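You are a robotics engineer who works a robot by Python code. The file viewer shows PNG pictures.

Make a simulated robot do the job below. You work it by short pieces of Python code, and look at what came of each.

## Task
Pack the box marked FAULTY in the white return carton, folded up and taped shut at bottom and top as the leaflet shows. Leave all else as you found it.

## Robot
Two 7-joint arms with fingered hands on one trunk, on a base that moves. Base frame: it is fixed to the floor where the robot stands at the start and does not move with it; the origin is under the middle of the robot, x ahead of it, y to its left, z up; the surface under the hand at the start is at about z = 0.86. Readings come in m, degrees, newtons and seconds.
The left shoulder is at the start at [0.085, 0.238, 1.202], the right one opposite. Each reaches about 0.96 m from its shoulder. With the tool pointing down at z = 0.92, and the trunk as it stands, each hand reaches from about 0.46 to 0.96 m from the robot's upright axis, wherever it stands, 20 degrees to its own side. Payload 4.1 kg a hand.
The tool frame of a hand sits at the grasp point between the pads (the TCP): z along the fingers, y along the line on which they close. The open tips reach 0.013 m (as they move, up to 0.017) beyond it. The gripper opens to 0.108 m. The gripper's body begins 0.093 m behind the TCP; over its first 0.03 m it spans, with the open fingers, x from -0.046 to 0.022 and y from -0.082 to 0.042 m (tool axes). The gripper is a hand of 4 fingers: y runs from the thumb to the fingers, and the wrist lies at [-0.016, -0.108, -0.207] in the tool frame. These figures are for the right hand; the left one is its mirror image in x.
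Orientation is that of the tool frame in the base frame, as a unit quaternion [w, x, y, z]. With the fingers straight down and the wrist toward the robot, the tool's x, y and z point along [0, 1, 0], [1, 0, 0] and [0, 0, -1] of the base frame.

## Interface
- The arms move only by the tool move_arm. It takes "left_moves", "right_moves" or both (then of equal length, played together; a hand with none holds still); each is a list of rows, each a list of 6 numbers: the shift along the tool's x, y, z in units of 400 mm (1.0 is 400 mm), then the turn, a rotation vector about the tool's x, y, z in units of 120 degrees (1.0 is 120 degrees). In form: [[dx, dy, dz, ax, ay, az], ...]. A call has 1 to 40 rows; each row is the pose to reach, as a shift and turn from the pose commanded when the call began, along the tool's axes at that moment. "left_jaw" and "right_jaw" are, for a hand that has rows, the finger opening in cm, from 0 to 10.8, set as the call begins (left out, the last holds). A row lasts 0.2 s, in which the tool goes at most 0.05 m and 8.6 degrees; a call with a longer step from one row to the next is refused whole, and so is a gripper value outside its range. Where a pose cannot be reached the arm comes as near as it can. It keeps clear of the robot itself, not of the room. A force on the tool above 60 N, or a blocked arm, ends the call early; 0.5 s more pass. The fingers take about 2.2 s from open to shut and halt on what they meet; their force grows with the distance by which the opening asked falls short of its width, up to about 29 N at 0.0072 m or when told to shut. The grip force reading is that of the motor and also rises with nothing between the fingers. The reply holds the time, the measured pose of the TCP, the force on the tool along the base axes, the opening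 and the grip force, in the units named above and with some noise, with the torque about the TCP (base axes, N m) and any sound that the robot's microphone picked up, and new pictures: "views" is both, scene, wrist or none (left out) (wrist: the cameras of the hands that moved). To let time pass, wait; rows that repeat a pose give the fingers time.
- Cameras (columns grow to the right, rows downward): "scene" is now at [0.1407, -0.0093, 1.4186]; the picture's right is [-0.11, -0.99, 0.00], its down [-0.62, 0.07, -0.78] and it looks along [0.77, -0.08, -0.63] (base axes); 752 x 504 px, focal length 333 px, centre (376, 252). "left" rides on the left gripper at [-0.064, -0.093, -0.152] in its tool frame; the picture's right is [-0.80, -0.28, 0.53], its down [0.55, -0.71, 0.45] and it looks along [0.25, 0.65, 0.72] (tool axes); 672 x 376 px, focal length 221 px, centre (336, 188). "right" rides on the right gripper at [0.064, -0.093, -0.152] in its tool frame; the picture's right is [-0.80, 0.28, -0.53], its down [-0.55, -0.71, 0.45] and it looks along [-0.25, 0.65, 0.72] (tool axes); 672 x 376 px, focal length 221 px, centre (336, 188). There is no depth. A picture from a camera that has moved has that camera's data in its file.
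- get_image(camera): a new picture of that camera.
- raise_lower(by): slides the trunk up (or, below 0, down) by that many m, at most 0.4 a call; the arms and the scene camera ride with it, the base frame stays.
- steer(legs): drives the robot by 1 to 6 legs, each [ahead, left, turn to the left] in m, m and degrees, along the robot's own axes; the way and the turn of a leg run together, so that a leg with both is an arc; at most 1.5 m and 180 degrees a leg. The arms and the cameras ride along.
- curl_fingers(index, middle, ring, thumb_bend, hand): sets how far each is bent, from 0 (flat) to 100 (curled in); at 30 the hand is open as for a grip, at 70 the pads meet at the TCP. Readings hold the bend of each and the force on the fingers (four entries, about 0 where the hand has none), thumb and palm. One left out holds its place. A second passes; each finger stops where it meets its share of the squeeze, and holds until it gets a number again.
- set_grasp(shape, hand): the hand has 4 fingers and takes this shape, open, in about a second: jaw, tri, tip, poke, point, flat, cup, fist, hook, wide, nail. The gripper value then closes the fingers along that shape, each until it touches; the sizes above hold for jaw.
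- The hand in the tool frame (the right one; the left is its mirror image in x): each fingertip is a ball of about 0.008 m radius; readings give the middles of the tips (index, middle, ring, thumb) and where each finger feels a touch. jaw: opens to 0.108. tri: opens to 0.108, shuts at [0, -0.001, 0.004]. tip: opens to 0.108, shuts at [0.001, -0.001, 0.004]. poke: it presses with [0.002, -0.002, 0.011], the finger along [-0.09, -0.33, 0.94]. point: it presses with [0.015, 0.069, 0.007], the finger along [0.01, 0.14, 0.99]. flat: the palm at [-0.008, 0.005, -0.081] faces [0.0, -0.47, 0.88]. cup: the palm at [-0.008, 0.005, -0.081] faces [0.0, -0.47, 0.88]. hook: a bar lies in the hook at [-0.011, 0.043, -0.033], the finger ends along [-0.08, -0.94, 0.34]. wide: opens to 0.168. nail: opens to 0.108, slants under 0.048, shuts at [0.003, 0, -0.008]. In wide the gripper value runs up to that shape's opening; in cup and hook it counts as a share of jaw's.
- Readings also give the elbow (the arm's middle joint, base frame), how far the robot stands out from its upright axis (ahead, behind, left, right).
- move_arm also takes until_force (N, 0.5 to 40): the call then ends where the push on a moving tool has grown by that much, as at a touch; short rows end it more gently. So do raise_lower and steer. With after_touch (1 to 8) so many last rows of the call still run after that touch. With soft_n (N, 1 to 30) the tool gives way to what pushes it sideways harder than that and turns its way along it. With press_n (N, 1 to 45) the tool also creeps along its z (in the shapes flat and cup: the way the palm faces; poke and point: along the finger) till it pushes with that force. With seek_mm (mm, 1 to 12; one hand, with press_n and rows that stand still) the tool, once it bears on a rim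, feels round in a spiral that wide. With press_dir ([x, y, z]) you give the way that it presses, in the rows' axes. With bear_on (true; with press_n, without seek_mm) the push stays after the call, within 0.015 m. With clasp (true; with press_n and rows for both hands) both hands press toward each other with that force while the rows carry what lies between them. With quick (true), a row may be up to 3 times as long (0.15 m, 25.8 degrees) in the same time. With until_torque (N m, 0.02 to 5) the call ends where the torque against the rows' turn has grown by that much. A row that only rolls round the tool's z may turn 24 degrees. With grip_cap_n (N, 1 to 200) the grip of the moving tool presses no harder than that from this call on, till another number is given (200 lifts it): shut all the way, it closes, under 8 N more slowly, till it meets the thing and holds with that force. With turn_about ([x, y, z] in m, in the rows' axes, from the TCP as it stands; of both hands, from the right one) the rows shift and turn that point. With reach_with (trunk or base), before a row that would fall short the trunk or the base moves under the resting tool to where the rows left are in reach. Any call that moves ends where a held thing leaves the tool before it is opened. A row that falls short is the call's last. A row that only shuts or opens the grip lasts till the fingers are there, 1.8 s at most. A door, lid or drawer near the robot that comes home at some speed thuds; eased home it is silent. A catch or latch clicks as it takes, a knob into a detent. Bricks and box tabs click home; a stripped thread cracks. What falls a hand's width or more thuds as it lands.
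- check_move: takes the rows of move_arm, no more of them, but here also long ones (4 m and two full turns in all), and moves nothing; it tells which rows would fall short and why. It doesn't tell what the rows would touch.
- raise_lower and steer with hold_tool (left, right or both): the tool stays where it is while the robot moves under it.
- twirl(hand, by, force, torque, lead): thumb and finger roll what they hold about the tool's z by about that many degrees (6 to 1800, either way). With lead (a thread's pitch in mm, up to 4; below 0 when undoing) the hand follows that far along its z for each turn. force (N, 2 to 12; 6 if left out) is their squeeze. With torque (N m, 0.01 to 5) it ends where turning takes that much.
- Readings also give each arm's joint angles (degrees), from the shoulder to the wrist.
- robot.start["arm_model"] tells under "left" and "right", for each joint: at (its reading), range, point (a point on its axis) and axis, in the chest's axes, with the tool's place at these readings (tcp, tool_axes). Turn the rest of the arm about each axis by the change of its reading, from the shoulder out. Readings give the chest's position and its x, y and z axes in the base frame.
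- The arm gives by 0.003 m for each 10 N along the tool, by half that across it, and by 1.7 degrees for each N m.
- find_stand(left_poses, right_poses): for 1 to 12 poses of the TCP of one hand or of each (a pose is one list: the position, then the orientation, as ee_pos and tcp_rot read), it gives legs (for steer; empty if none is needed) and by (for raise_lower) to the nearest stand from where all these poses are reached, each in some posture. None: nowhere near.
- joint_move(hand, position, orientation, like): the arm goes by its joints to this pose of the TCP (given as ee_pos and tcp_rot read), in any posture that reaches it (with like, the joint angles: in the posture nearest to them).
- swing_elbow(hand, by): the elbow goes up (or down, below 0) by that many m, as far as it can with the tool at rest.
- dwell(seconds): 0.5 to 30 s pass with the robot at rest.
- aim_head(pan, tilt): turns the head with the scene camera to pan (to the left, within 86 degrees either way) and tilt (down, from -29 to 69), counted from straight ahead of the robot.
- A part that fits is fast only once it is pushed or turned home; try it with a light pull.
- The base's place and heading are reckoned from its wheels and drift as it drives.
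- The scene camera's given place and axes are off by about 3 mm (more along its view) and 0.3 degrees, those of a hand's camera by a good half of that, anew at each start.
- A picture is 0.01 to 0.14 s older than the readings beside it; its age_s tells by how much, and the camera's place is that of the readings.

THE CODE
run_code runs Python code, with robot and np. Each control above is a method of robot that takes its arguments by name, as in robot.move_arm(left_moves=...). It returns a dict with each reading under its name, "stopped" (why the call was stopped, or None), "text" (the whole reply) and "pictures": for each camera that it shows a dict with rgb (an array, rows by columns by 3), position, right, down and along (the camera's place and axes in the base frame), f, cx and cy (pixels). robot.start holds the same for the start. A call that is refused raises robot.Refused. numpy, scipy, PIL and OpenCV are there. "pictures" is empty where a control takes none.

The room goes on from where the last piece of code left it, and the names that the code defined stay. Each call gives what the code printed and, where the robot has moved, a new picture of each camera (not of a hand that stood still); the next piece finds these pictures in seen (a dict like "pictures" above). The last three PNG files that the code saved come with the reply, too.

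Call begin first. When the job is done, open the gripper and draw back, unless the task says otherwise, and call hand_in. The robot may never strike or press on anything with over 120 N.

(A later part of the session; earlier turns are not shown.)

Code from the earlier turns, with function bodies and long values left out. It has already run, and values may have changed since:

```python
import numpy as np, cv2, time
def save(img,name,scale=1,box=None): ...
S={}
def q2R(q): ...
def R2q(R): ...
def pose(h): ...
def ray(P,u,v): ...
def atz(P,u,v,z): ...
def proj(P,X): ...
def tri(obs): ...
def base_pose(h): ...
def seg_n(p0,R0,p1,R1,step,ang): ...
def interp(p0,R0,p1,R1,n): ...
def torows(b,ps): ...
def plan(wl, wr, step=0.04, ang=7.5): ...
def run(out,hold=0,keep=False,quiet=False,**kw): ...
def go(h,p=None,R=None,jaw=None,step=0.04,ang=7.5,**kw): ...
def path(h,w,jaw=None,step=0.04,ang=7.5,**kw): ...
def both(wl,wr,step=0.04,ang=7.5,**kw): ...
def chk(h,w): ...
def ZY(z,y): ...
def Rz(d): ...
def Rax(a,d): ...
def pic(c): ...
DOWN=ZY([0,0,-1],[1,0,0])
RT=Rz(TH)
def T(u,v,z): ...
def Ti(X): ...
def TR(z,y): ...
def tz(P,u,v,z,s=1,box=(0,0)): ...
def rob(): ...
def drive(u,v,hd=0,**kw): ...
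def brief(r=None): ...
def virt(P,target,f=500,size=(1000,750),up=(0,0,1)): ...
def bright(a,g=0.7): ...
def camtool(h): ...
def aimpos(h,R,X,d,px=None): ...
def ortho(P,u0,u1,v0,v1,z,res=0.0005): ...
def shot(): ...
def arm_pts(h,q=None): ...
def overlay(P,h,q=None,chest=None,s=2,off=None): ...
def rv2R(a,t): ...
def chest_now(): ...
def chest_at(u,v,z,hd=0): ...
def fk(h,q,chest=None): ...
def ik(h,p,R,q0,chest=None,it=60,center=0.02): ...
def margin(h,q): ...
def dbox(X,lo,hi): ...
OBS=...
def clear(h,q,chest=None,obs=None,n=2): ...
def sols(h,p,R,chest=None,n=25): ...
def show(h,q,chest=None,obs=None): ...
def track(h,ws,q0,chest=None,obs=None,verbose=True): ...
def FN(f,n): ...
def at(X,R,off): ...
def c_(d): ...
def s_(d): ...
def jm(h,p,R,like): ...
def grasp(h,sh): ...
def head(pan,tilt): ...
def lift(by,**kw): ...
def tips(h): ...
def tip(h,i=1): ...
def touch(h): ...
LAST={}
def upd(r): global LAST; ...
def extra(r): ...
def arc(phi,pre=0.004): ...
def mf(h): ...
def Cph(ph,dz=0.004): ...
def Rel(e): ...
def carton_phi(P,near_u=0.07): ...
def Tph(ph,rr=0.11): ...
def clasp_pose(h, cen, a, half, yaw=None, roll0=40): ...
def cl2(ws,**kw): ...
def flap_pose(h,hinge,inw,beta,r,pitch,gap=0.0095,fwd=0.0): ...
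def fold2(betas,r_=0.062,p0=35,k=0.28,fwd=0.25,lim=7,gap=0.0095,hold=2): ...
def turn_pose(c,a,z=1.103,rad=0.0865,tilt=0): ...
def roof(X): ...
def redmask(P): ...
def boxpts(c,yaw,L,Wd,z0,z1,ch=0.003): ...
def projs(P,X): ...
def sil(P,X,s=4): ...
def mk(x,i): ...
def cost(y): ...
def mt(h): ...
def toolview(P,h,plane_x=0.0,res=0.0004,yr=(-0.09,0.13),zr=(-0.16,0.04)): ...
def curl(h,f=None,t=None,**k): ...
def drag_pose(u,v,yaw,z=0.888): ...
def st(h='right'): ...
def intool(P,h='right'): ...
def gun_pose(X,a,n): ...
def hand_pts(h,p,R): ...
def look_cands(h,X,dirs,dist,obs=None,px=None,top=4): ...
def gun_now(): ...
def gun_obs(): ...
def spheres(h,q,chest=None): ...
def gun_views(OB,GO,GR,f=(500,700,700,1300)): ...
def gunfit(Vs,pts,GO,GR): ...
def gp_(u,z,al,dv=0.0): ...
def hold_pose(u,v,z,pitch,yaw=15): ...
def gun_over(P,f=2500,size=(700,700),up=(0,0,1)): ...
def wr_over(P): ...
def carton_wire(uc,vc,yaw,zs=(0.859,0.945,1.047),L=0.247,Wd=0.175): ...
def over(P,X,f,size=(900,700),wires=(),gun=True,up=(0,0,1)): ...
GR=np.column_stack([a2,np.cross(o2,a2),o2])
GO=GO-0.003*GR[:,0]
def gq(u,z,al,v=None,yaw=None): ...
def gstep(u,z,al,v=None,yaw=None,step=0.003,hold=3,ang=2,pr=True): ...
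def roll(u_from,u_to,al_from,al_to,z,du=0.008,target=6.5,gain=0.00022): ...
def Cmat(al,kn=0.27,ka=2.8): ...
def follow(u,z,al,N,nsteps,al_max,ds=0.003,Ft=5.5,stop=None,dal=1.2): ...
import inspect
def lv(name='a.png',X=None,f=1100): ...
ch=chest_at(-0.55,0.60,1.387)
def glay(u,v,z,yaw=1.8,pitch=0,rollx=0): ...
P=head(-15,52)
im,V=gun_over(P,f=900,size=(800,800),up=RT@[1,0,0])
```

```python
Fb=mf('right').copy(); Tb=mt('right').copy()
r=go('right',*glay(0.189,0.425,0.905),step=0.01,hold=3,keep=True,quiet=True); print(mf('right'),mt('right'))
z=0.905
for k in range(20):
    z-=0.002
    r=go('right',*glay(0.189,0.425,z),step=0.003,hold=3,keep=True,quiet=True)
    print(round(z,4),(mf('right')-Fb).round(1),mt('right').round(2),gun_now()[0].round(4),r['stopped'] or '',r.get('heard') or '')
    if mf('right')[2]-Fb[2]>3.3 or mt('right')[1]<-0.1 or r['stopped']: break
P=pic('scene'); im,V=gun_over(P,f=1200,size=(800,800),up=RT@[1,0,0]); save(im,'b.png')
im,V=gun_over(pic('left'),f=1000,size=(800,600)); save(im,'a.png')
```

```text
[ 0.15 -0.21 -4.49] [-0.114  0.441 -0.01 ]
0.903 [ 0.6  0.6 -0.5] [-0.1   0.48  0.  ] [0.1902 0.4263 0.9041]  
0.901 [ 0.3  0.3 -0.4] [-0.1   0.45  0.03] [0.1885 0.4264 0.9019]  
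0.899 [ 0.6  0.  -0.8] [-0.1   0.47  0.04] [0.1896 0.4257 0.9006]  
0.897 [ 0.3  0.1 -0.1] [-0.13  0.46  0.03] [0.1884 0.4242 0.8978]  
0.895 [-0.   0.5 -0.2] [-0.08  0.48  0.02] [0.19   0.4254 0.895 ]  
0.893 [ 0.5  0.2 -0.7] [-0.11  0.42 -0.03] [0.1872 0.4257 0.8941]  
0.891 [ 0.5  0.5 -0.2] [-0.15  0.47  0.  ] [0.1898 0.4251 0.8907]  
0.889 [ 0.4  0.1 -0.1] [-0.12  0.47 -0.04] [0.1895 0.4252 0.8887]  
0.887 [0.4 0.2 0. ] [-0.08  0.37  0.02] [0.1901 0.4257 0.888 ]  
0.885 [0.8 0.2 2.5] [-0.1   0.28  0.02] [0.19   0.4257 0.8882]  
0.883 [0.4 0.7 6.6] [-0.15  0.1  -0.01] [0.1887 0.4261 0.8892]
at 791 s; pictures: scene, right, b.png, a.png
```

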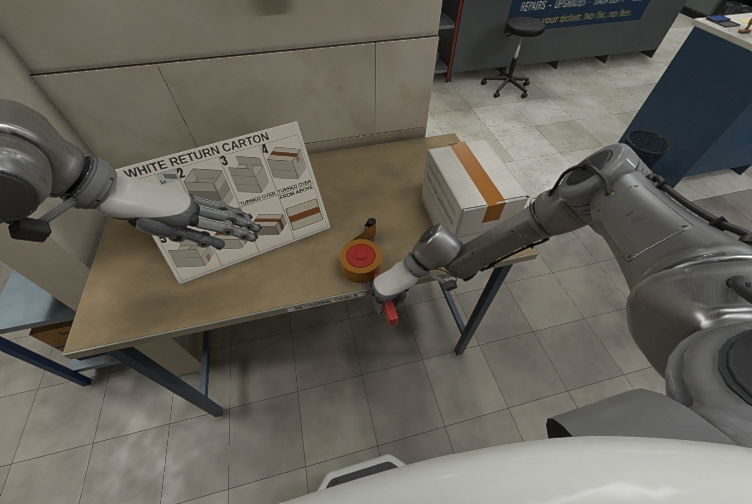

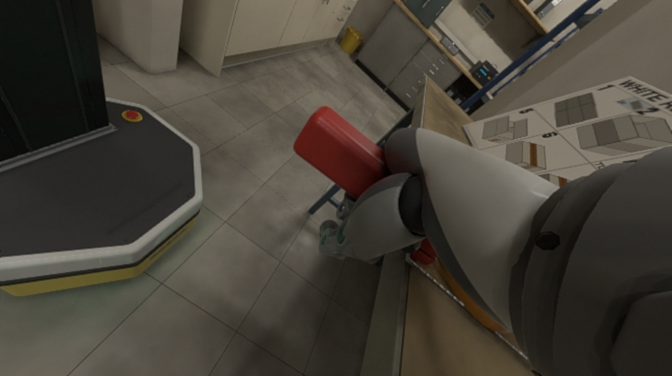

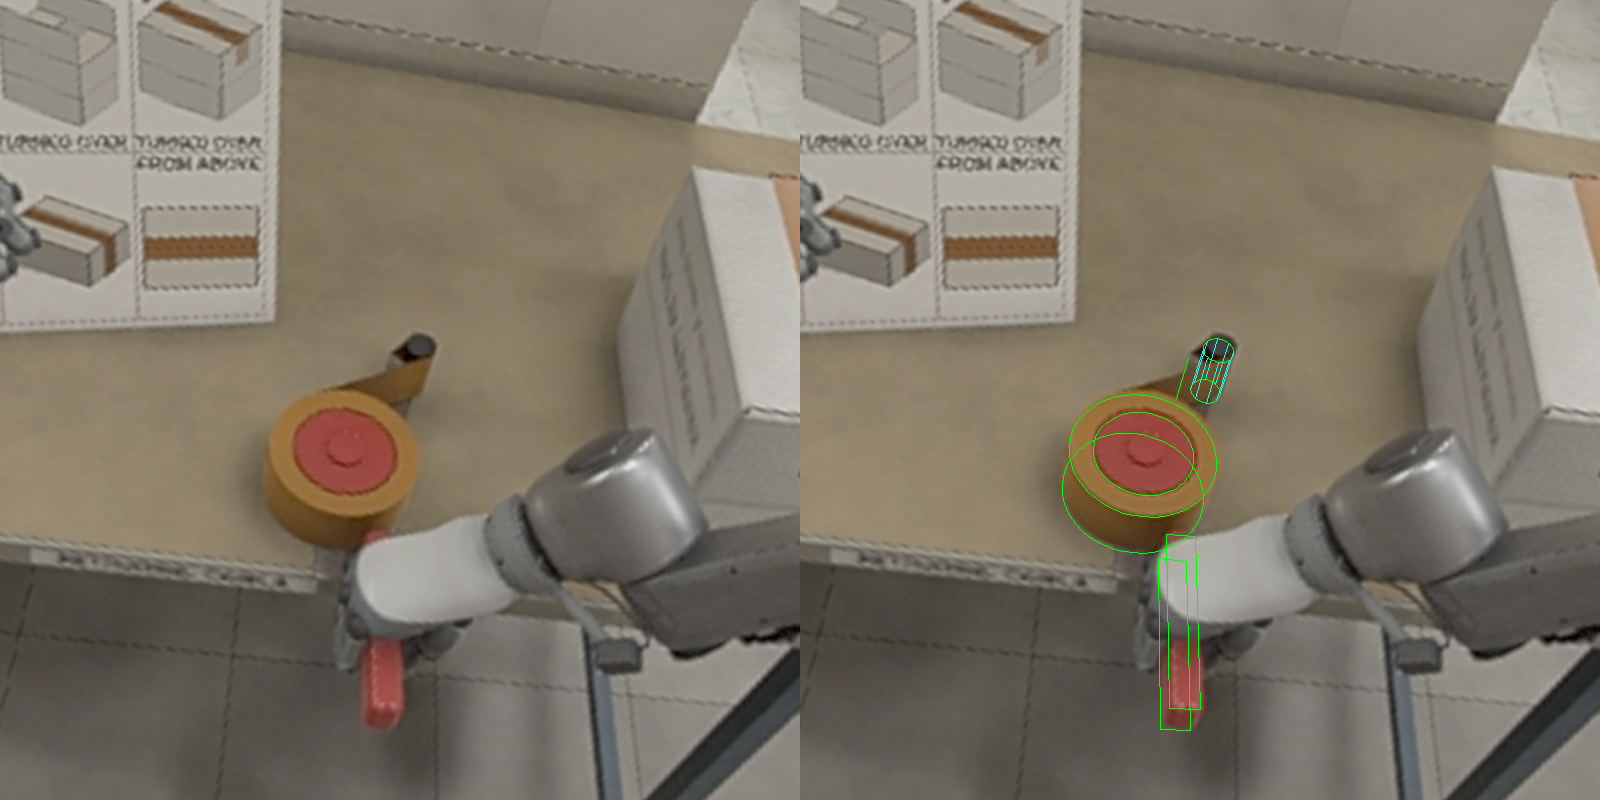

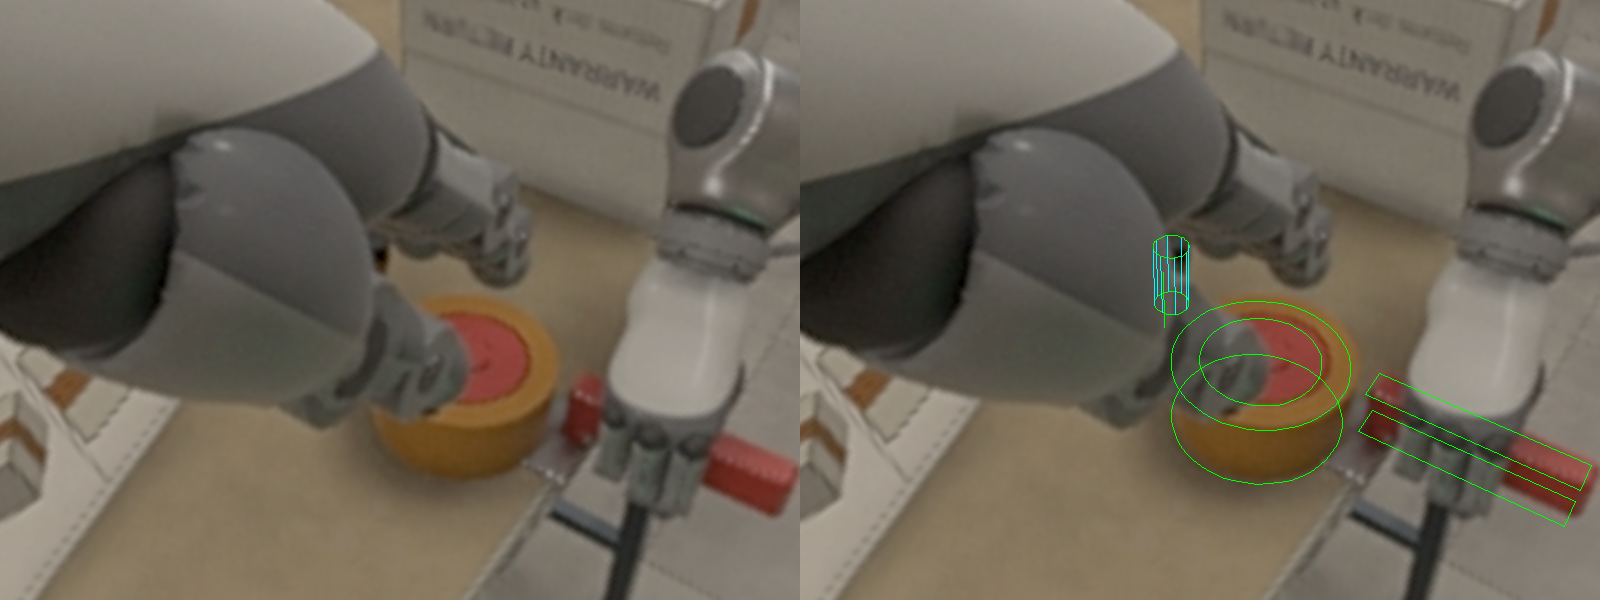

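```python
r=go('right',*glay(0.189,0.425,0.8845),step=0.003,hold=3,keep=True,quiet=True); print(mf('right'),mt('right'))
GO_old,GR_old=GO.copy(),GR.copy()
def rep(): print(S['right_bend'],S['right_finger forces'],RT.T@np.array(S['right_force']).round(1),S['right_ft_torque'],LAST.get('heard') if isinstance(LAST,dict) else '')
curl('right',t=45); rep()
for f_ in (92,85,78,70,60,45,35):
    curl('right',f_); rep()
P=pic('scene'); im,V=gun_over(P,f=1200,size=(800,800),up=RT@[1,0,0]); save(im,'b.png'); print(tips('right') if callable(tips) else '')
```

```text
[-1.5   0.49  0.6 ] [-0.18   0.216  0.04 ]
[95.0, 100.0, 97.0, 28.0] [27.0, 32.5, 27.8, 0.0, 0.0, 19.1] [-1.0498 -0.3433  0.4   ] [-0.01, 0.25, -0.03] None
[93.0, 93.0, 93.0, 13.0] [4.4, 0.0, 2.2, 0.1, 0.0, 5.8] [-1.2872  0.2078  2.3   ] [0.08, 0.01, 0.02] None
[87.0, 85.0, 86.0, 14.0] [3.1, 0.0, 0.0, 0.0, 0.0, 3.9] [-0.6456  1.2463  2.2   ] [0.04, 0.02, -0.02] None
[79.0, 78.0, 78.0, 42.0] [0.7, 0.0, 0.0, 0.1, 0.0, 3.5] [0.3788 1.143  3.    ] [0.02, 0.06, 0.03] None
[72.0, 70.0, 70.0, 55.0] [0.7, 0.1, 0.0, 0.0, 0.0, 4.2] [-0.8011  0.0905  4.4   ] [-0.02, -0.07, 0.0] None
[60.0, 60.0, 60.0, 52.0] [0.0, 0.0, 0.0, 0.0, 0.0, 5.4] [-1.8637 -0.476   5.9   ] [0.03, -0.06, -0.01] None
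[45.0, 45.0, 45.0, 47.0] [0.0, 0.0, 0.0, 0.1, 0.0, 5.2] [-0.0268  0.3151  5.4   ] [0.05, -0.04, 0.0] None
[35.0, 35.0, 35.0, 45.0] [0.0, 0.1, 0.1, 0.0, 0.1, 5.1] [-1.2744  0.4311  5.7   ] [0.02, -0.04, 0.01] None
[[-0.0549  0.4991  0.8263]
 [-0.0366  0.5012  0.8269]
 [-0.0181  0.5025  0.8311]
 [-0.0312  0.4058  0.8174]]
at 801 s; pictures: scene, right, b.png
```

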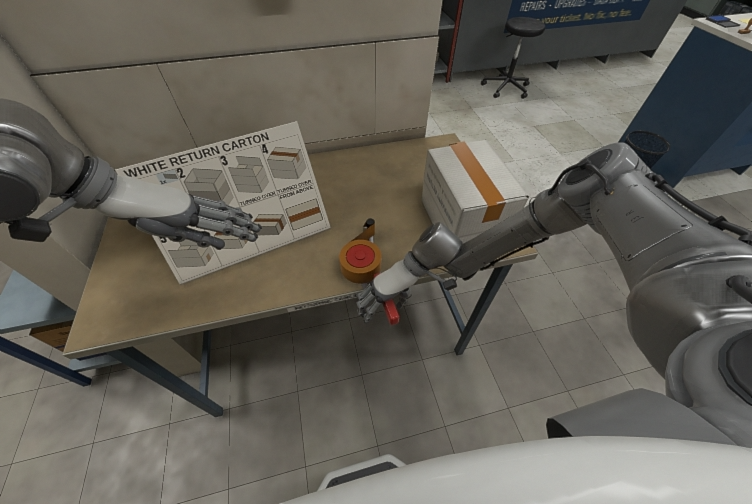

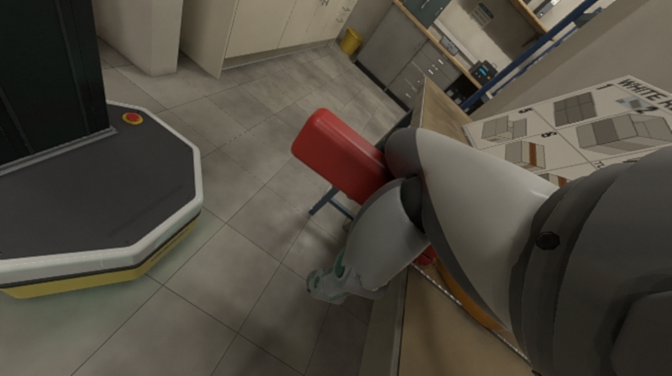

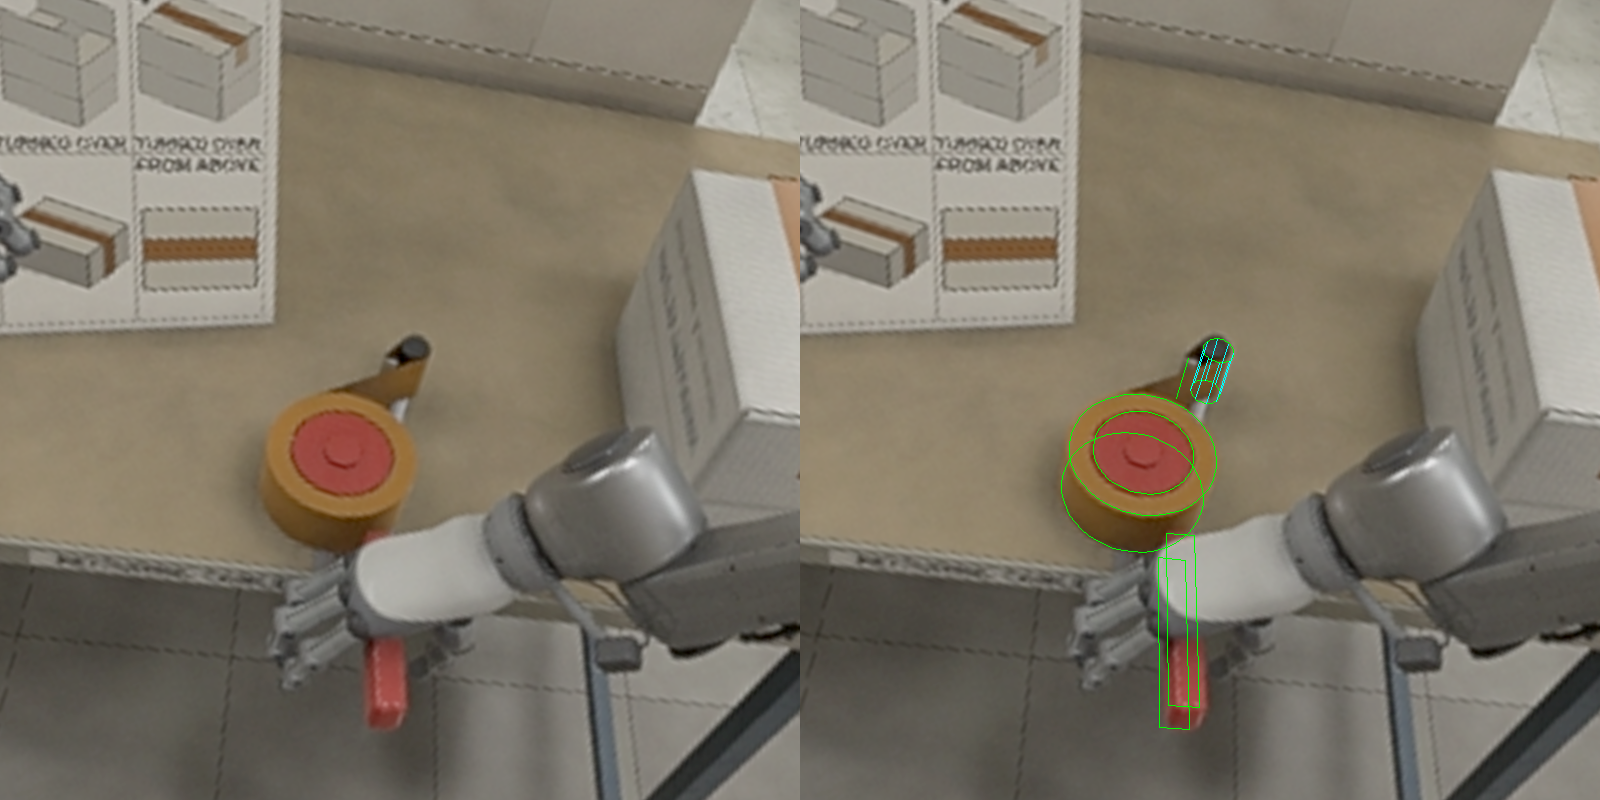

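```python
p,R=pose('right'); GRASP_P,GRASP_R=p.copy(),R.copy(); print(Ti(p))
r=go('right',p+[0,0,0.012],R,step=0.0012,hold=3,keep=True,quiet=True); rep()
curl('right',30,30)
r=go('right',p+[0,0,0.13],R,step=0.01,hold=2,keep=True,quiet=True); rep()
HOLDING=False
r=go('right',T(-0.06,0.36,1.10),R,step=0.03,hold=2)
P=pic('scene'); save(ortho(P,-0.15,0.3,0.3,0.65,0.9135,0.0005),'a.png')
```

```text
[-0.0396  0.4451  0.8252]
[35.0, 35.0, 35.0, 45.0] [0.0, 0.0, 0.0, 0.0, 0.1, 0.1] [0.2092 0.5256 0.6   ] [0.03, -0.04, 0.02] None
[30.0, 30.0, 30.0, 30.0] [0.0, 0.0, 0.1, 0.1, 0.0, 0.1] [-0.4338  0.2487 -0.4   ] [0.0, -0.05, 0.0] None
l p [-0.0449  0.7854  1.17  ] z [-0.03  0.14 -0.99] y [ 0.18 -0.97 -0.14] F [-0.4  0.1 -0.4] T [ 0.01  0.   -0.01] op 0.1038 g 0.0 ff [0.0, 0.0, 0.0, 0.1, 0.1, 0.1]
r p [-0.0601  0.3613  1.1011] z [-0.03  0.11 -0.99] y [-0.12  0.99  0.11] F [ 0.3 -0.4 -0.4] T [-0.    0.01 -0.01] op 0.1083 g 0.1 ff [0.0, 0.0, 0.0, 0.1, 0.0, 0.0]
  + left_mean force : [-0.02, -0.29, -0.18]
  + right_mean force : [-0.44, -0.2, 0.29]
at 811 s; pictures: scene, right, a.png
```

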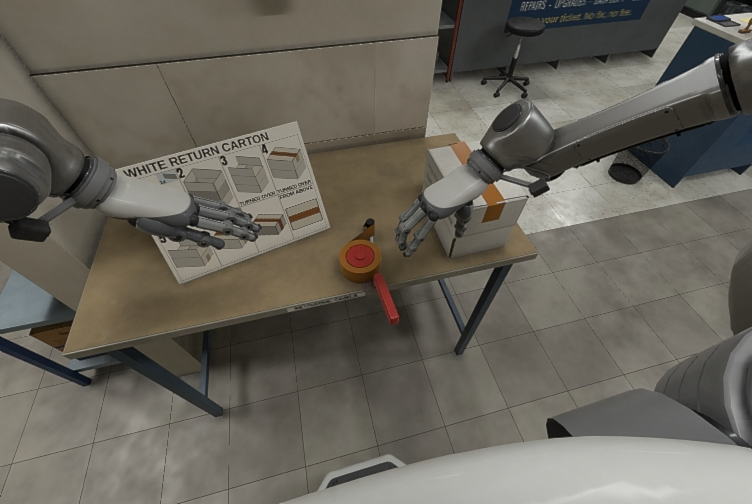

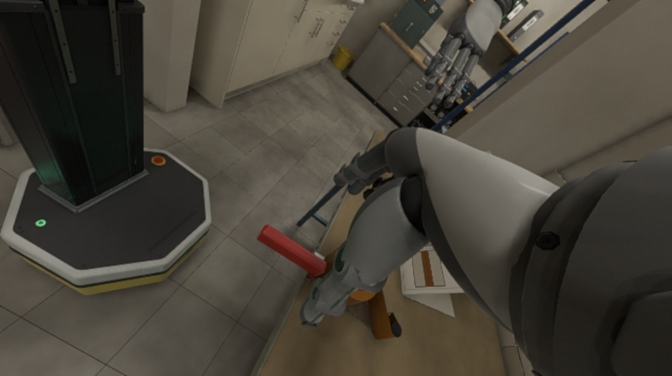

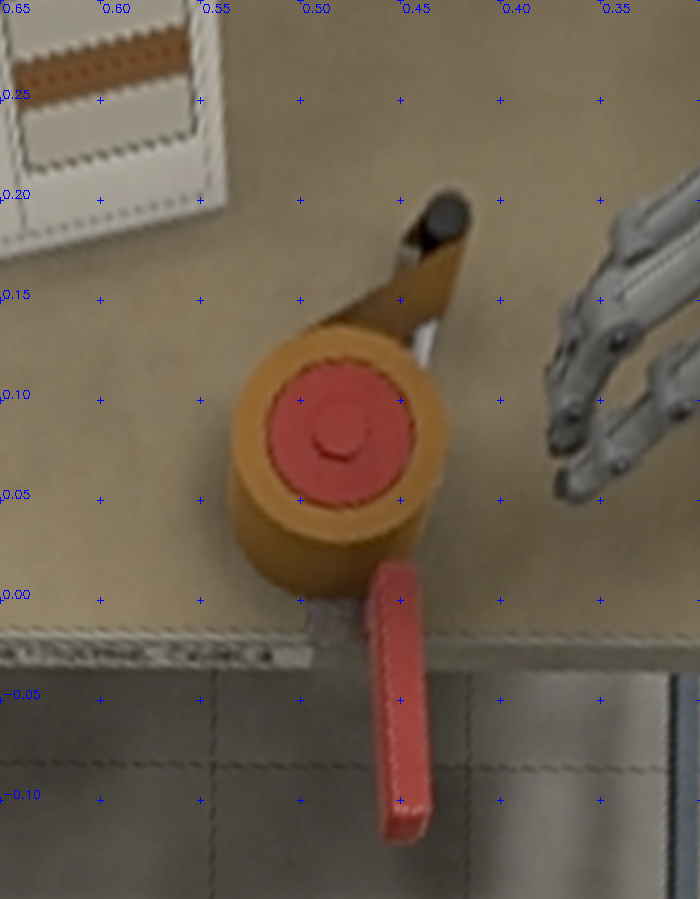

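```python
r=go('right',T(-0.08,0.34,1.14),None,step=0.03,quiet=True)
r=drive(-0.50,0.16,0)
P=head(0,45)
save(ortho(P,-0.05,0.4,-0.05,0.35,1.048,0.0005),'a.png')
def sc_pose(h,cen,b,half,yaw=0):
    Q=Rz(yaw); s=1 if h=='left' else -1
    R=RT@Q@ZY([0,-s,0],[s_(b),0,-c_(b)]); off=np.array([0.006*s,0,0.004])
    return at(np.array(cen)+Q@np.array([0,s*half,0]),R,off)
def sc2(ws,**kw):
    return both([sc_pose('left',*w) for w in ws],[sc_pose('right',*w) for w in ws],keep=True,**kw)
for h in('left','right'):
    for q_ in sols(h,*sc_pose(h,(0.175,0.153,0.9965),45,0.092))[:5]: show(h,q_)
    print(S[h+'_joint angles'])
```

```text
robot (array([-0.5027,  0.1645]), -0.3000000000000007) None
l [ 24.  24. -19.  87.  76. -52.  78.] m 47.0 elb [-0.24  0.53  1.08] wr [0.09 0.46 1.07] [(0.028, 'tip', 'table'), (0.183, 'wrist', 'leaflet')]
l [  64.   48. -106.   87.   70.   19.  134.] m 38.0 elb [-0.11  0.61  1.3 ] wr [0.09 0.46 1.07] [(0.028, 'tip', 'table'), (0.183, 'wrist', 'leaflet')]
l [  31.   35.  -42.   64.  -60.   37. -137.] m 35.0 elb [-0.21  0.58  1.13] wr [0.09 0.46 1.07] [(0.028, 'tip', 'table'), (0.164, 'wrist', 'leaflet')]
l [ 49.  48. -69.  85. 129. -15.  61.] m 35.0 elb [-0.15  0.63  1.24] wr [0.09 0.46 1.07] [(0.028, 'tip', 'table'), (0.185, 'wrist', 'leaflet')]
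l [  24.    7.   12.   63. -113.   70. -135.] m 30.0 elb [-0.24  0.44  1.05] wr [0.09 0.46 1.07] [(0.028, 'tip', 'table'), (0.162, 'wrist', 'leaflet')]
[49.6, 65.7, -40.4, 130.7, 90.7, -74.0, -9.1]
r [ 29.  36. -34.  86.  91. -39.  77.] m 58.0 elb [-0.23 -0.27  1.13] wr [ 0.09 -0.15  1.07] [(0.066, 'tip', 'table'), (0.382, 'tip', 'wall')]
r [  25.   18.   -5.   61.  -96.   60. -133.] m 39.0 elb [-0.24 -0.18  1.07] wr [ 0.09 -0.15  1.07] [(0.066, 'tip', 'table'), (0.383, 'tip', 'wall')]
r [  66.   49. -111.   86.   68.   24.  137.] m 35.0 elb [-0.11 -0.29  1.31] wr [ 0.09 -0.15  1.07] [(0.066, 'tip', 'table'), (0.382, 'tip', 'wall')]
r [ 23.   7.   5.  84.  62. -73.  67.] m 30.0 elb [-0.25 -0.11  1.05] wr [ 0.09 -0.15  1.07] [(0.066, 'tip', 'table'), (0.382, 'tip', 'wall')]
r [  35.   41.  -56.   66.  -40.   31. -147.] m 25.0 elb [-0.2  -0.28  1.16] wr [ 0.09 -0.15  1.07] [(0.066, 'tip', 'table'), (0.382, 'tip', 'wall')]
[95.7, 83.0, -126.5, 110.7, -21.8, 42.3, 74.9]
at 815 s; pictures: scene, right, left, a.png
```

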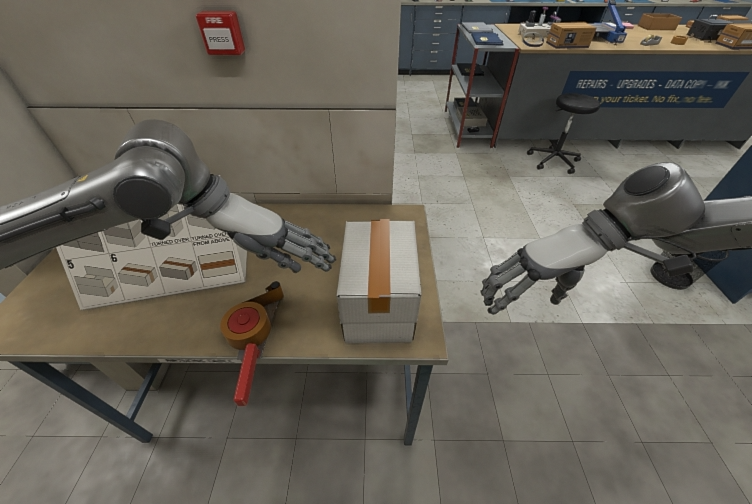

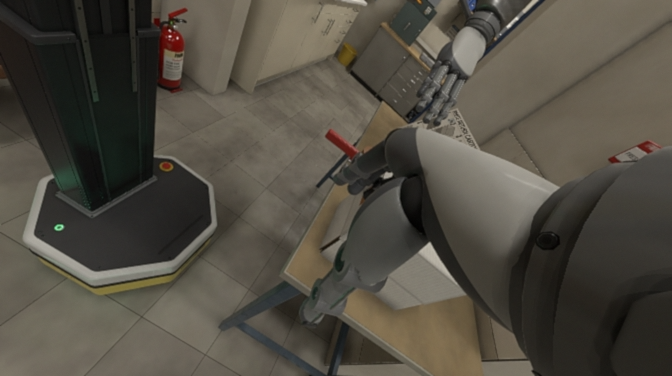

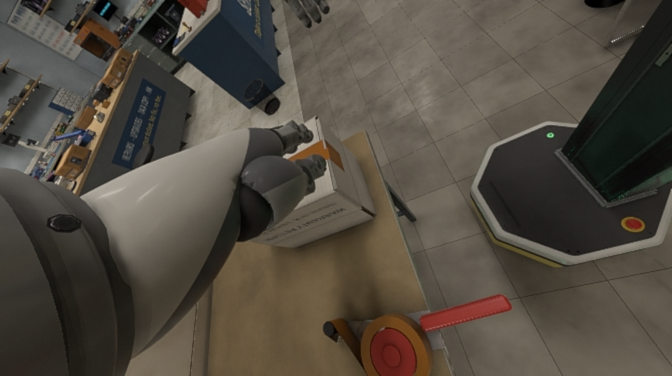

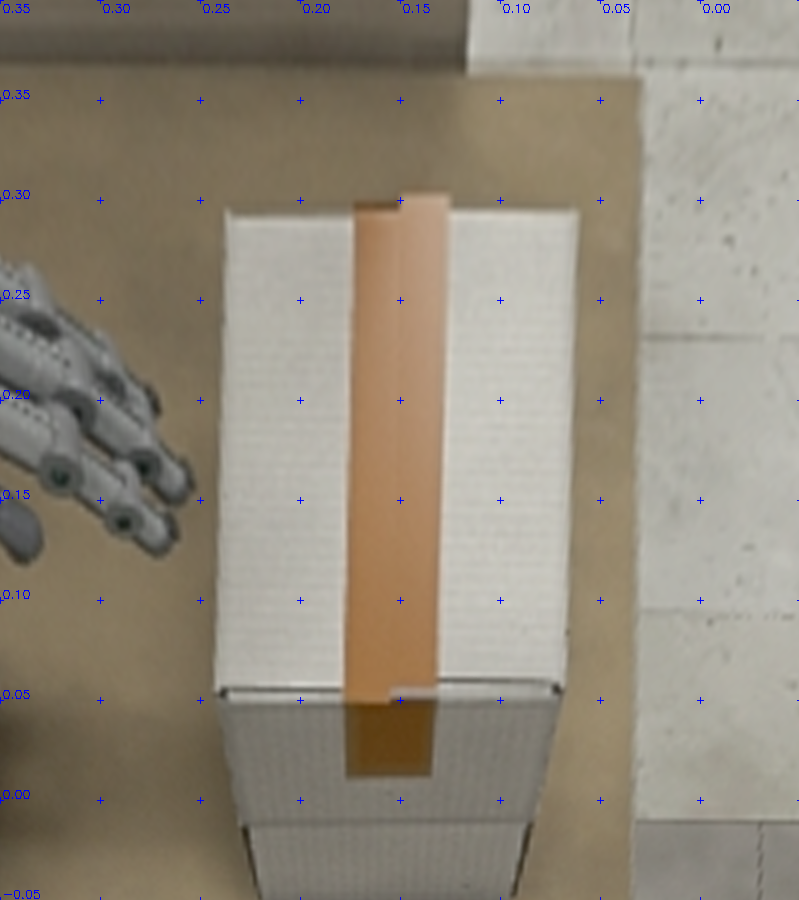

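```python
OBS['gun']=lambda X: min(dbox(X,(0.015,0.41,0.859),(0.205,0.535,0.918)),dbox(X,(-0.115,0.43,0.865),(0.02,0.47,0.905)))
c0=(0.174,0.152,0.9965)
for b0 in (45,70):
  print('b0',b0)
  for h in ('left','right'):
    q0,e=ik(h,*sc_pose(h,(0.174,0.152,1.0),b0,0.13),[29,36,-34,86,91,-39,77])
    ws=[sc_pose(h,c0,b0,0.092),sc_pose(h,(0.174,0.152,1.08),b0,0.092),sc_pose(h,(0.19,0.152,1.08),b0-45,0.092),sc_pose(h,(0.2,0.152,1.06),b0-90,0.092),sc_pose(h,(0.2,0.152,0.9825),b0-90,0.092),sc_pose(h,(0.174,0.152,0.912),b0-90,0.092)]
    track(h,ws,q0)
```

```text
b0 45
l [0.178 0.248 1.001] [ 28.  35. -35.  87.  86. -38.  81.] m 57 err 0.0 elb [-0.22  0.59  1.12] (0.028, 'tip', 'table')
l [0.178 0.248 1.084] [ 30.  39. -33.  98.  80. -41.  96.] m 46 err 0.0 elb [-0.22  0.61  1.14] (0.056, 'tip', 'table')
l [0.196 0.248 1.08 ] [ 45.  38. -36.  80. 101. -70. 119.] m 45 err 0.0 elb [-0.14  0.58  1.2 ] (0.094, 'tip', 'table')
l [0.204 0.248 1.056] [  66.   16.  -14.   18.   90. -108.  123.] m 7 err 0.003 elb [-0.05  0.42  1.27] (0.092, 'tip', 'table')
l [0.204 0.248 0.978] [  61.   15.  -17.   18.   90. -104.  118.] m 8 err 0.037 elb [-0.07  0.42  1.24] (0.037, 'tip', 'table')
l [0.178 0.248 0.908] [  56.   14.  -20.   18.   90. -101.  113.] m 12 err 0.047 elb [-0.08  0.42  1.21] (-0.027, 'tip', 'table')
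r [0.178 0.056 1.001] [ 28.  36. -33.  86.  90. -40.  77.] m 58 err 0.0 elb [-0.23 -0.27  1.12] (0.066, 'tip', 'table')
r [0.178 0.056 1.084] [ 30.  41. -32.  97.  84. -42.  92.] m 47 err 0.0 elb [-0.22 -0.29  1.15] (0.093, 'tip', 'table')
r [0.196 0.056 1.08 ] [ 46.  39. -36.  78. 103. -71. 116.] m 44 err 0.0 elb [-0.14 -0.26  1.21] (0.139, 'finger', 'table')
r [0.204 0.056 1.056] [  66.   18.  -14.   16.   89. -110.  121.] m 5 err 0.009 elb [-0.05 -0.11  1.28] (0.133, 'finger', 'table')
r [0.204 0.056 0.978] [  62.   16.  -18.   16.   90. -106.  116.] m 6 err 0.04 elb [-0.07 -0.11  1.25] (0.071, 'tip', 'table')
r [0.178 0.056 0.908] [  56.   15.  -21.   16.   90. -102.  112.] m 10 err 0.05 elb [-0.08 -0.1   1.21] (0.008, 'tip', 'table')
b0 70
l [0.176 0.248 1.002] [ 23.  29. -26.  85.  96. -32.  44.] m 52 err 0.0 elb [-0.25  0.56  1.08] (0.046, 'wrist', 'gun')
l [0.176 0.248 1.086] [ 24.  35. -28.  98.  83. -30.  66.] m 46 err 0.0 elb [-0.25  0.59  1.11] (0.074, 'wrist', 'gun')
l [0.195 0.248 1.083] [ 37.  37. -32.  90.  87. -56. 107.] m 46 err 0.0 elb [-0.18  0.59  1.16] (0.099, 'tip', 'table')
l [0.206 0.248 1.058] [ 52.  31. -36.  60. 108. -84. 123.] m 31 err 0.0 elb [-0.1   0.53  1.22] (0.081, 'tip', 'table')
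l [0.206 0.248 0.98 ] [ 53.  24. -37.  42. 105. -84. 109.] m 31 err 0.0 elb [-0.09  0.49  1.21] (0.005, 'tip', 'table')
l [0.18  0.248 0.91 ] [ 53.  18. -36.  28. 103. -83.  98.] m 26 err 0.0 elb [-0.1   0.45  1.19] (-0.04, 'finger', 'table')
r [0.176 0.056 1.002] [ 22.  29. -23.  84.  98. -35.  41.] m 52 err 0.0 elb [-0.26 -0.24  1.09] (0.083, 'tip', 'table')
r [0.176 0.056 1.086] [ 24.  35. -26.  97.  87. -32.  61.] m 47 err 0.0 elb [-0.25 -0.27  1.11] (0.111, 'tip', 'table')
r [0.195 0.056 1.083] [ 37.  39. -32.  89.  90. -57. 104.] m 47 err 0.0 elb [-0.18 -0.28  1.17] (0.143, 'tip', 'table')
r [0.206 0.056 1.058] [ 53.  33. -37.  58. 109. -85. 120.] m 30 err 0.0 elb [-0.11 -0.21  1.22] (0.122, 'finger', 'table')
r [0.206 0.056 0.98 ] [ 55.  25. -37.  38. 106. -86. 106.] m 29 err 0.0 elb [-0.09 -0.16  1.21] (0.045, 'finger', 'table')
r [0.18  0.056 0.91 ] [ 54.  16. -23.  21.  91. -88.  93.] m 19 err 0.002 elb [-0.09 -0.11  1.2 ] (-0.025, 'finger', 'table')
at 815 s; pictures: none, as the robot has not moved
```

```python
grasp('left','jaw'); grasp('right','jaw')
r=jm('right',*sc_pose('right',(0.10,0.10,1.12),55,0.16),like=[29,36,-34,86,91,-39,77])
r=path('left',[sc_pose('left',(0.10,0.16,1.15),55,0.16)],step=0.03,ang=6,jaw=5.5)
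r=drive(-0.43,0.16,0)
print(S['left_joint angles'],S['right_joint angles'])
b0=55
for h in ('left','right'):
    ws=[sc_pose(h,(0.174,0.152,0.99),b0,0.13),sc_pose(h,(0.174,0.152,0.99),b0,0.092),sc_pose(h,(0.174,0.152,1.07),b0,0.092),sc_pose(h,(0.19,0.152,1.07),b0-45,0.092),sc_pose(h,(0.2,0.152,1.05),b0-90,0.092),sc_pose(h,(0.2,0.152,0.9825),b0-90,0.092),sc_pose(h,(0.174,0.152,0.926),b0-90,0.092)]
    track(h,ws,S[h+'_joint angles'])
P=pic('scene'); save(ortho(P,-0.05,0.4,-0.05,0.35,1.048,0.0005),'a.png')
```

```text
l p [0.0045 0.3524 1.17  ] z [-0.03  0.14 -0.99] y [ 0.18 -0.97 -0.14] F [0.1 0.1 0.1] T [-0.01 -0.01  0.01] op 0.1058 g 0.0 ff [0.0, 0.1, 0.1, 0.0, 0.1, 0.0]
r p [ 0.1029 -0.0636  1.1244] z [-0.  1.  0.] y [ 0.82  0.   -0.57] F [-0.5 -0.3  0.3] T [ 0.01 -0.04  0.01] op 0.1057 g 0.1 ff [0.0, 0.0, 0.0, 0.1, 0.0, 0.0]
[15.4, 56.8, -19.8, 109.9, 101.8, -38.4, 74.0]
l p [0.1033 0.3256 1.1546] z [-0. -1.  0.] y [ 0.82 -0.   -0.57] F [ 0.4 -0.   0.1] T [ 0.01 -0.04  0.  ] op 0.0545 g 0.1 ff [0.0, 0.0, 0.1, 0.0, 0.0, 0.1]
r p [ 0.103  -0.0634  1.1246] z [-0.  1.  0.] y [ 0.82  0.   -0.57] F [0.4 0.6 0.5] T [ 0.   -0.01 -0.04] op 0.1057 g 0.0 ff [0.1, 0.0, 0.1, 0.0, 0.0, 0.0]
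robot (array([-0.4309,  0.1565]), 0.10000000000000142) None
[31.3, 68.2, -47.1, 118.4, 90.7, -15.7, 94.8] [15.4, 57.0, -19.7, 110.1, 101.8, -38.4, 74.1]
l [0.177 0.286 0.995] [ 24.  49. -46. 100. 100. -19.  67.] m 28 err 0.0 elb [-0.2   0.66  1.16] (0.04, 'palm', 'gun')
l [0.177 0.248 0.995] [ 27.  48. -54. 101.  84. -12.  83.] m 43 err 0.0 elb [-0.18  0.65  1.16] (0.052, 'palm', 'gun')
l [0.177 0.248 1.075] [ 25.  50. -46. 111.  68. -21. 102.] m 33 err 0.0 elb [-0.19  0.66  1.16] (0.084, 'palm', 'gun')
l [0.196 0.248 1.071] [ 39.  50. -46. 101.  99. -50. 121.] m 33 err 0.0 elb [-0.12  0.65  1.21] (0.127, 'palm', 'gun')
l [0.205 0.248 1.047] [ 50.  40. -48.  72. 123. -81. 134.] m 34 err 0.0 elb [-0.05  0.58  1.23] (0.099, 'wrist', 'leaflet')
l [0.205 0.248 0.979] [ 49.  34. -48.  60. 120. -82. 126.] m 33 err 0.0 elb [-0.05  0.55  1.2 ] (0.062, 'finger', 'table')
l [0.179 0.248 0.923] [ 44.  31. -48.  58. 117. -81. 121.] m 33 err 0.0 elb [-0.07  0.54  1.17] (0.005, 'finger', 'table')
r [0.177 0.018 0.995] [ 15.  41. -29.  99.  91. -33.  67.] m 35 err 0.0 elb [-0.24 -0.31  1.11] (0.065, 'tip', 'table')
r [0.177 0.056 0.995] [ 16.  38. -32. 101.  83. -31.  74.] m 43 err 0.0 elb [-0.23 -0.3   1.1 ] (0.065, 'tip', 'table')
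r [0.177 0.056 1.075] [ 17.  42. -30. 111.  73. -35.  90.] m 33 err 0.0 elb [-0.22 -0.31  1.11] (0.091, 'tip', 'table')
r [0.196 0.056 1.071] [ 31.  44. -32. 101.  92. -62. 120.] m 33 err 0.0 elb [-0.14 -0.31  1.16] (0.13, 'finger', 'table')
r [0.205 0.056 1.047] [ 46.  38. -39.  72. 117. -86. 136.] m 29 err 0.0 elb [-0.07 -0.26  1.2 ] (0.119, 'finger', 'table')
r [0.205 0.056 0.979] [ 46.  33. -42.  61. 115. -86. 127.] m 29 err 0.0 elb [-0.06 -0.23  1.19] (0.051, 'finger', 'table')
r [0.179 0.056 0.923] [ 42.  31. -43.  58. 113. -84. 121.] m 30 err 0.0 elb [-0.08 -0.22  1.16] (-0.005, 'finger', 'table')
at 827 s; pictures: scene, right, left, a.png
```

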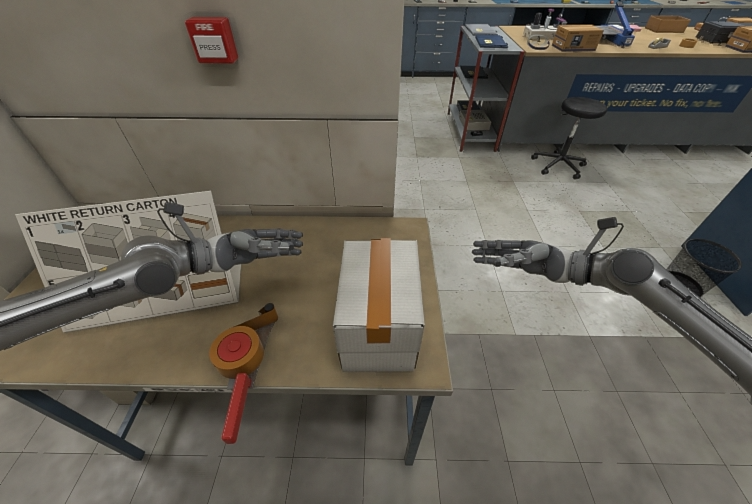

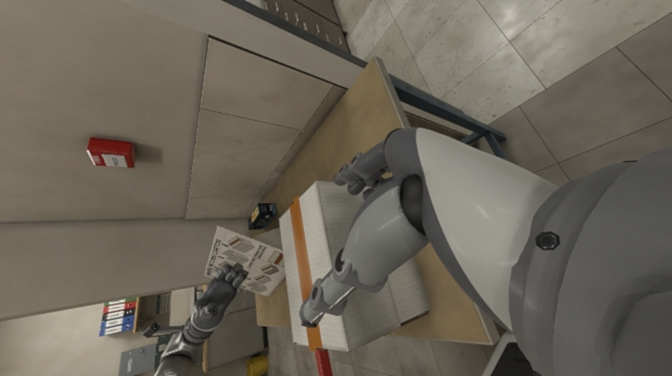

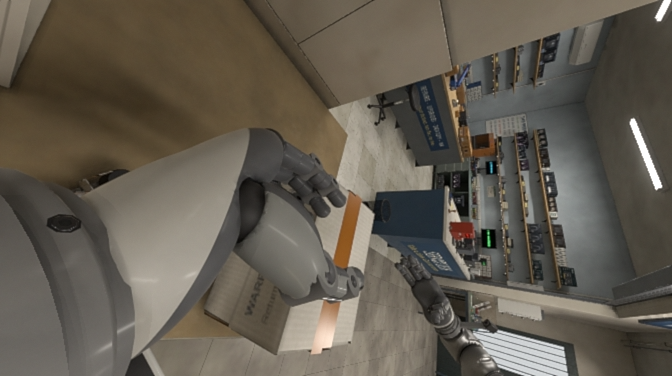

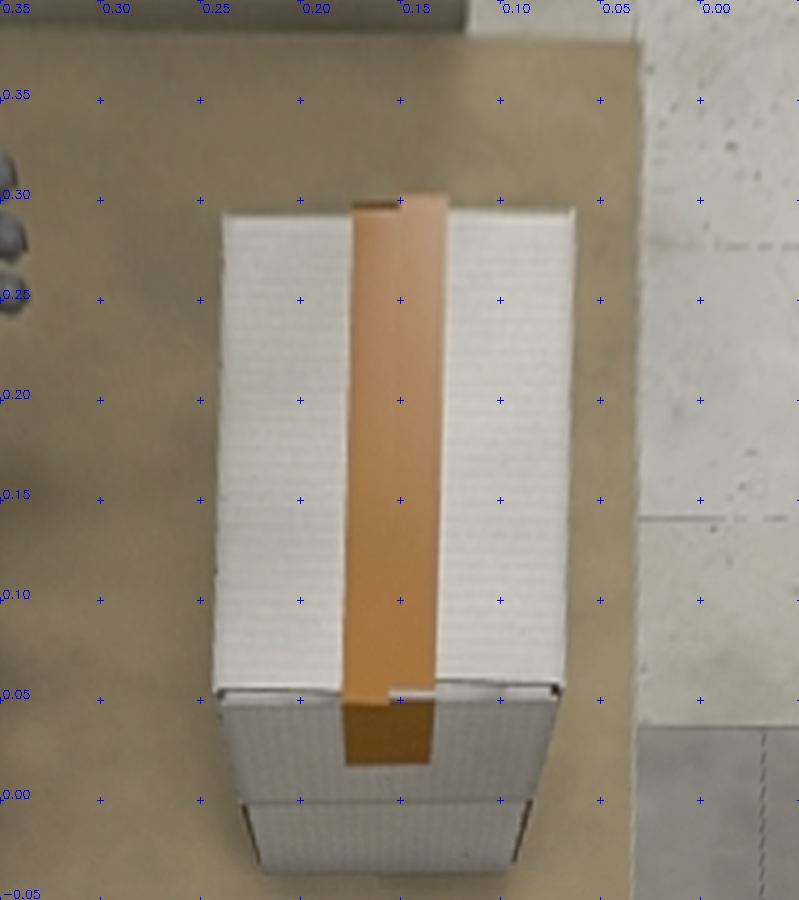

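```python
PB1=seen['right']
c0=np.array([0.174,0.1535,0.99]); YW=-1.2
r=sc2([((0.174,0.1535,1.06),55,0.135,YW),(c0,55,0.12,YW)],step=0.02,hold=2,left_jaw=5.5,right_jaw=5.5)
for hf in (0.107,0.104,0.102,0.100,0.098,0.0965,0.095,0.0935,0.092,0.0905):
    r=sc2([(c0,55,hf,YW)],step=0.003,hold=3,quiet=True)
    print(hf,mf('left').round(1),mf('right').round(1),S['left_finger forces'],S['right_finger forces'])
    if min(mf('left')[1],-mf('right')[1])>7.5 or r['stopped']: break
save(bright(virt(pic('scene'),T(0.15,0.155,1.0),900,(1000,700))['rgb']),'a.png')
```

```text
l p [0.1816 0.2766 0.9942] z [-0.02 -1.   -0.  ] y [ 0.82 -0.01 -0.57] F [ 0.3 -0.2  0.8] T [ 0.03  0.   -0.03] op 0.0545 g 0.1 ff [0.0, 0.0, 0.0, 0.1, 0.0, 0.0]
r p [0.1749 0.0288 0.9954] z [0.02 1.   0.  ] y [ 0.82 -0.02 -0.58] F [1.  1.2 0.4] T [-0.02 -0.01  0.  ] op 0.0541 g 0.1 ff [0.0, 0.0, 0.1, 0.1, 0.0, 0.1]
  + left_mean force : [-0.12, 0.18, -0.25]
  + right_mean force : [-0.05, 0.01, -0.02]
0.107 [ 0.2 -0.1  0.1] [-0.3  0.2 -0.1] [0.1, 0.0, 0.0, 0.0, 0.1, 0.0] [0.0, 0.0, 0.0, 0.1, 0.1, 0.1]
0.104 [ 0.3 -0.   0.1] [0.3 0.4 0. ] [0.0, 0.0, 0.0, 0.0, 0.0, 0.0] [0.0, 0.0, 0.0, 0.0, 0.0, 0.0]
0.102 [-0.1  0.2  0. ] [0.2 0.2 0.2] [0.0, 0.0, 0.0, 0.0, 0.0, 0.0] [0.0, 0.0, 0.0, 0.0, 0.0, 0.0]
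0.1 [ 0.4 -0.2  0.2] [-0.1 -0.1 -0.2] [0.0, 0.0, 0.0, 0.0, 0.1, 0.0] [0.0, 0.0, 0.1, 0.1, 0.1, 0.1]
0.098 [ 0.  -0.1  0.1] [ 0.2 -0.2 -0.1] [0.0, 0.1, 0.1, 0.0, 0.1, 0.0] [0.0, 0.3, 0.0, 0.1, 0.0, 0.0]
0.0965 [-0.   1.7  0. ] [ 0.  -2.2  0.4] [0.8, 0.2, 0.0, 0.0, 0.6, 0.0] [0.1, 1.1, 0.0, 0.0, 0.5, 0.0]
0.095 [ 0.1  6.  -0.4] [ 0.3 -5.6 -0.2] [1.0, 1.8, 0.0, 0.1, 2.4, 0.0] [0.0, 2.8, 0.0, 0.0, 2.3, 0.0]
0.0935 [-0.1  8.4  0.2] [-0.1 -9.   0.8] [3.5, 2.0, 0.0, 0.0, 3.9, 0.0] [2.5, 3.4, 0.1, 0.0, 3.4, 0.0]
at 839 s; pictures: scene, right, left, a.png
```

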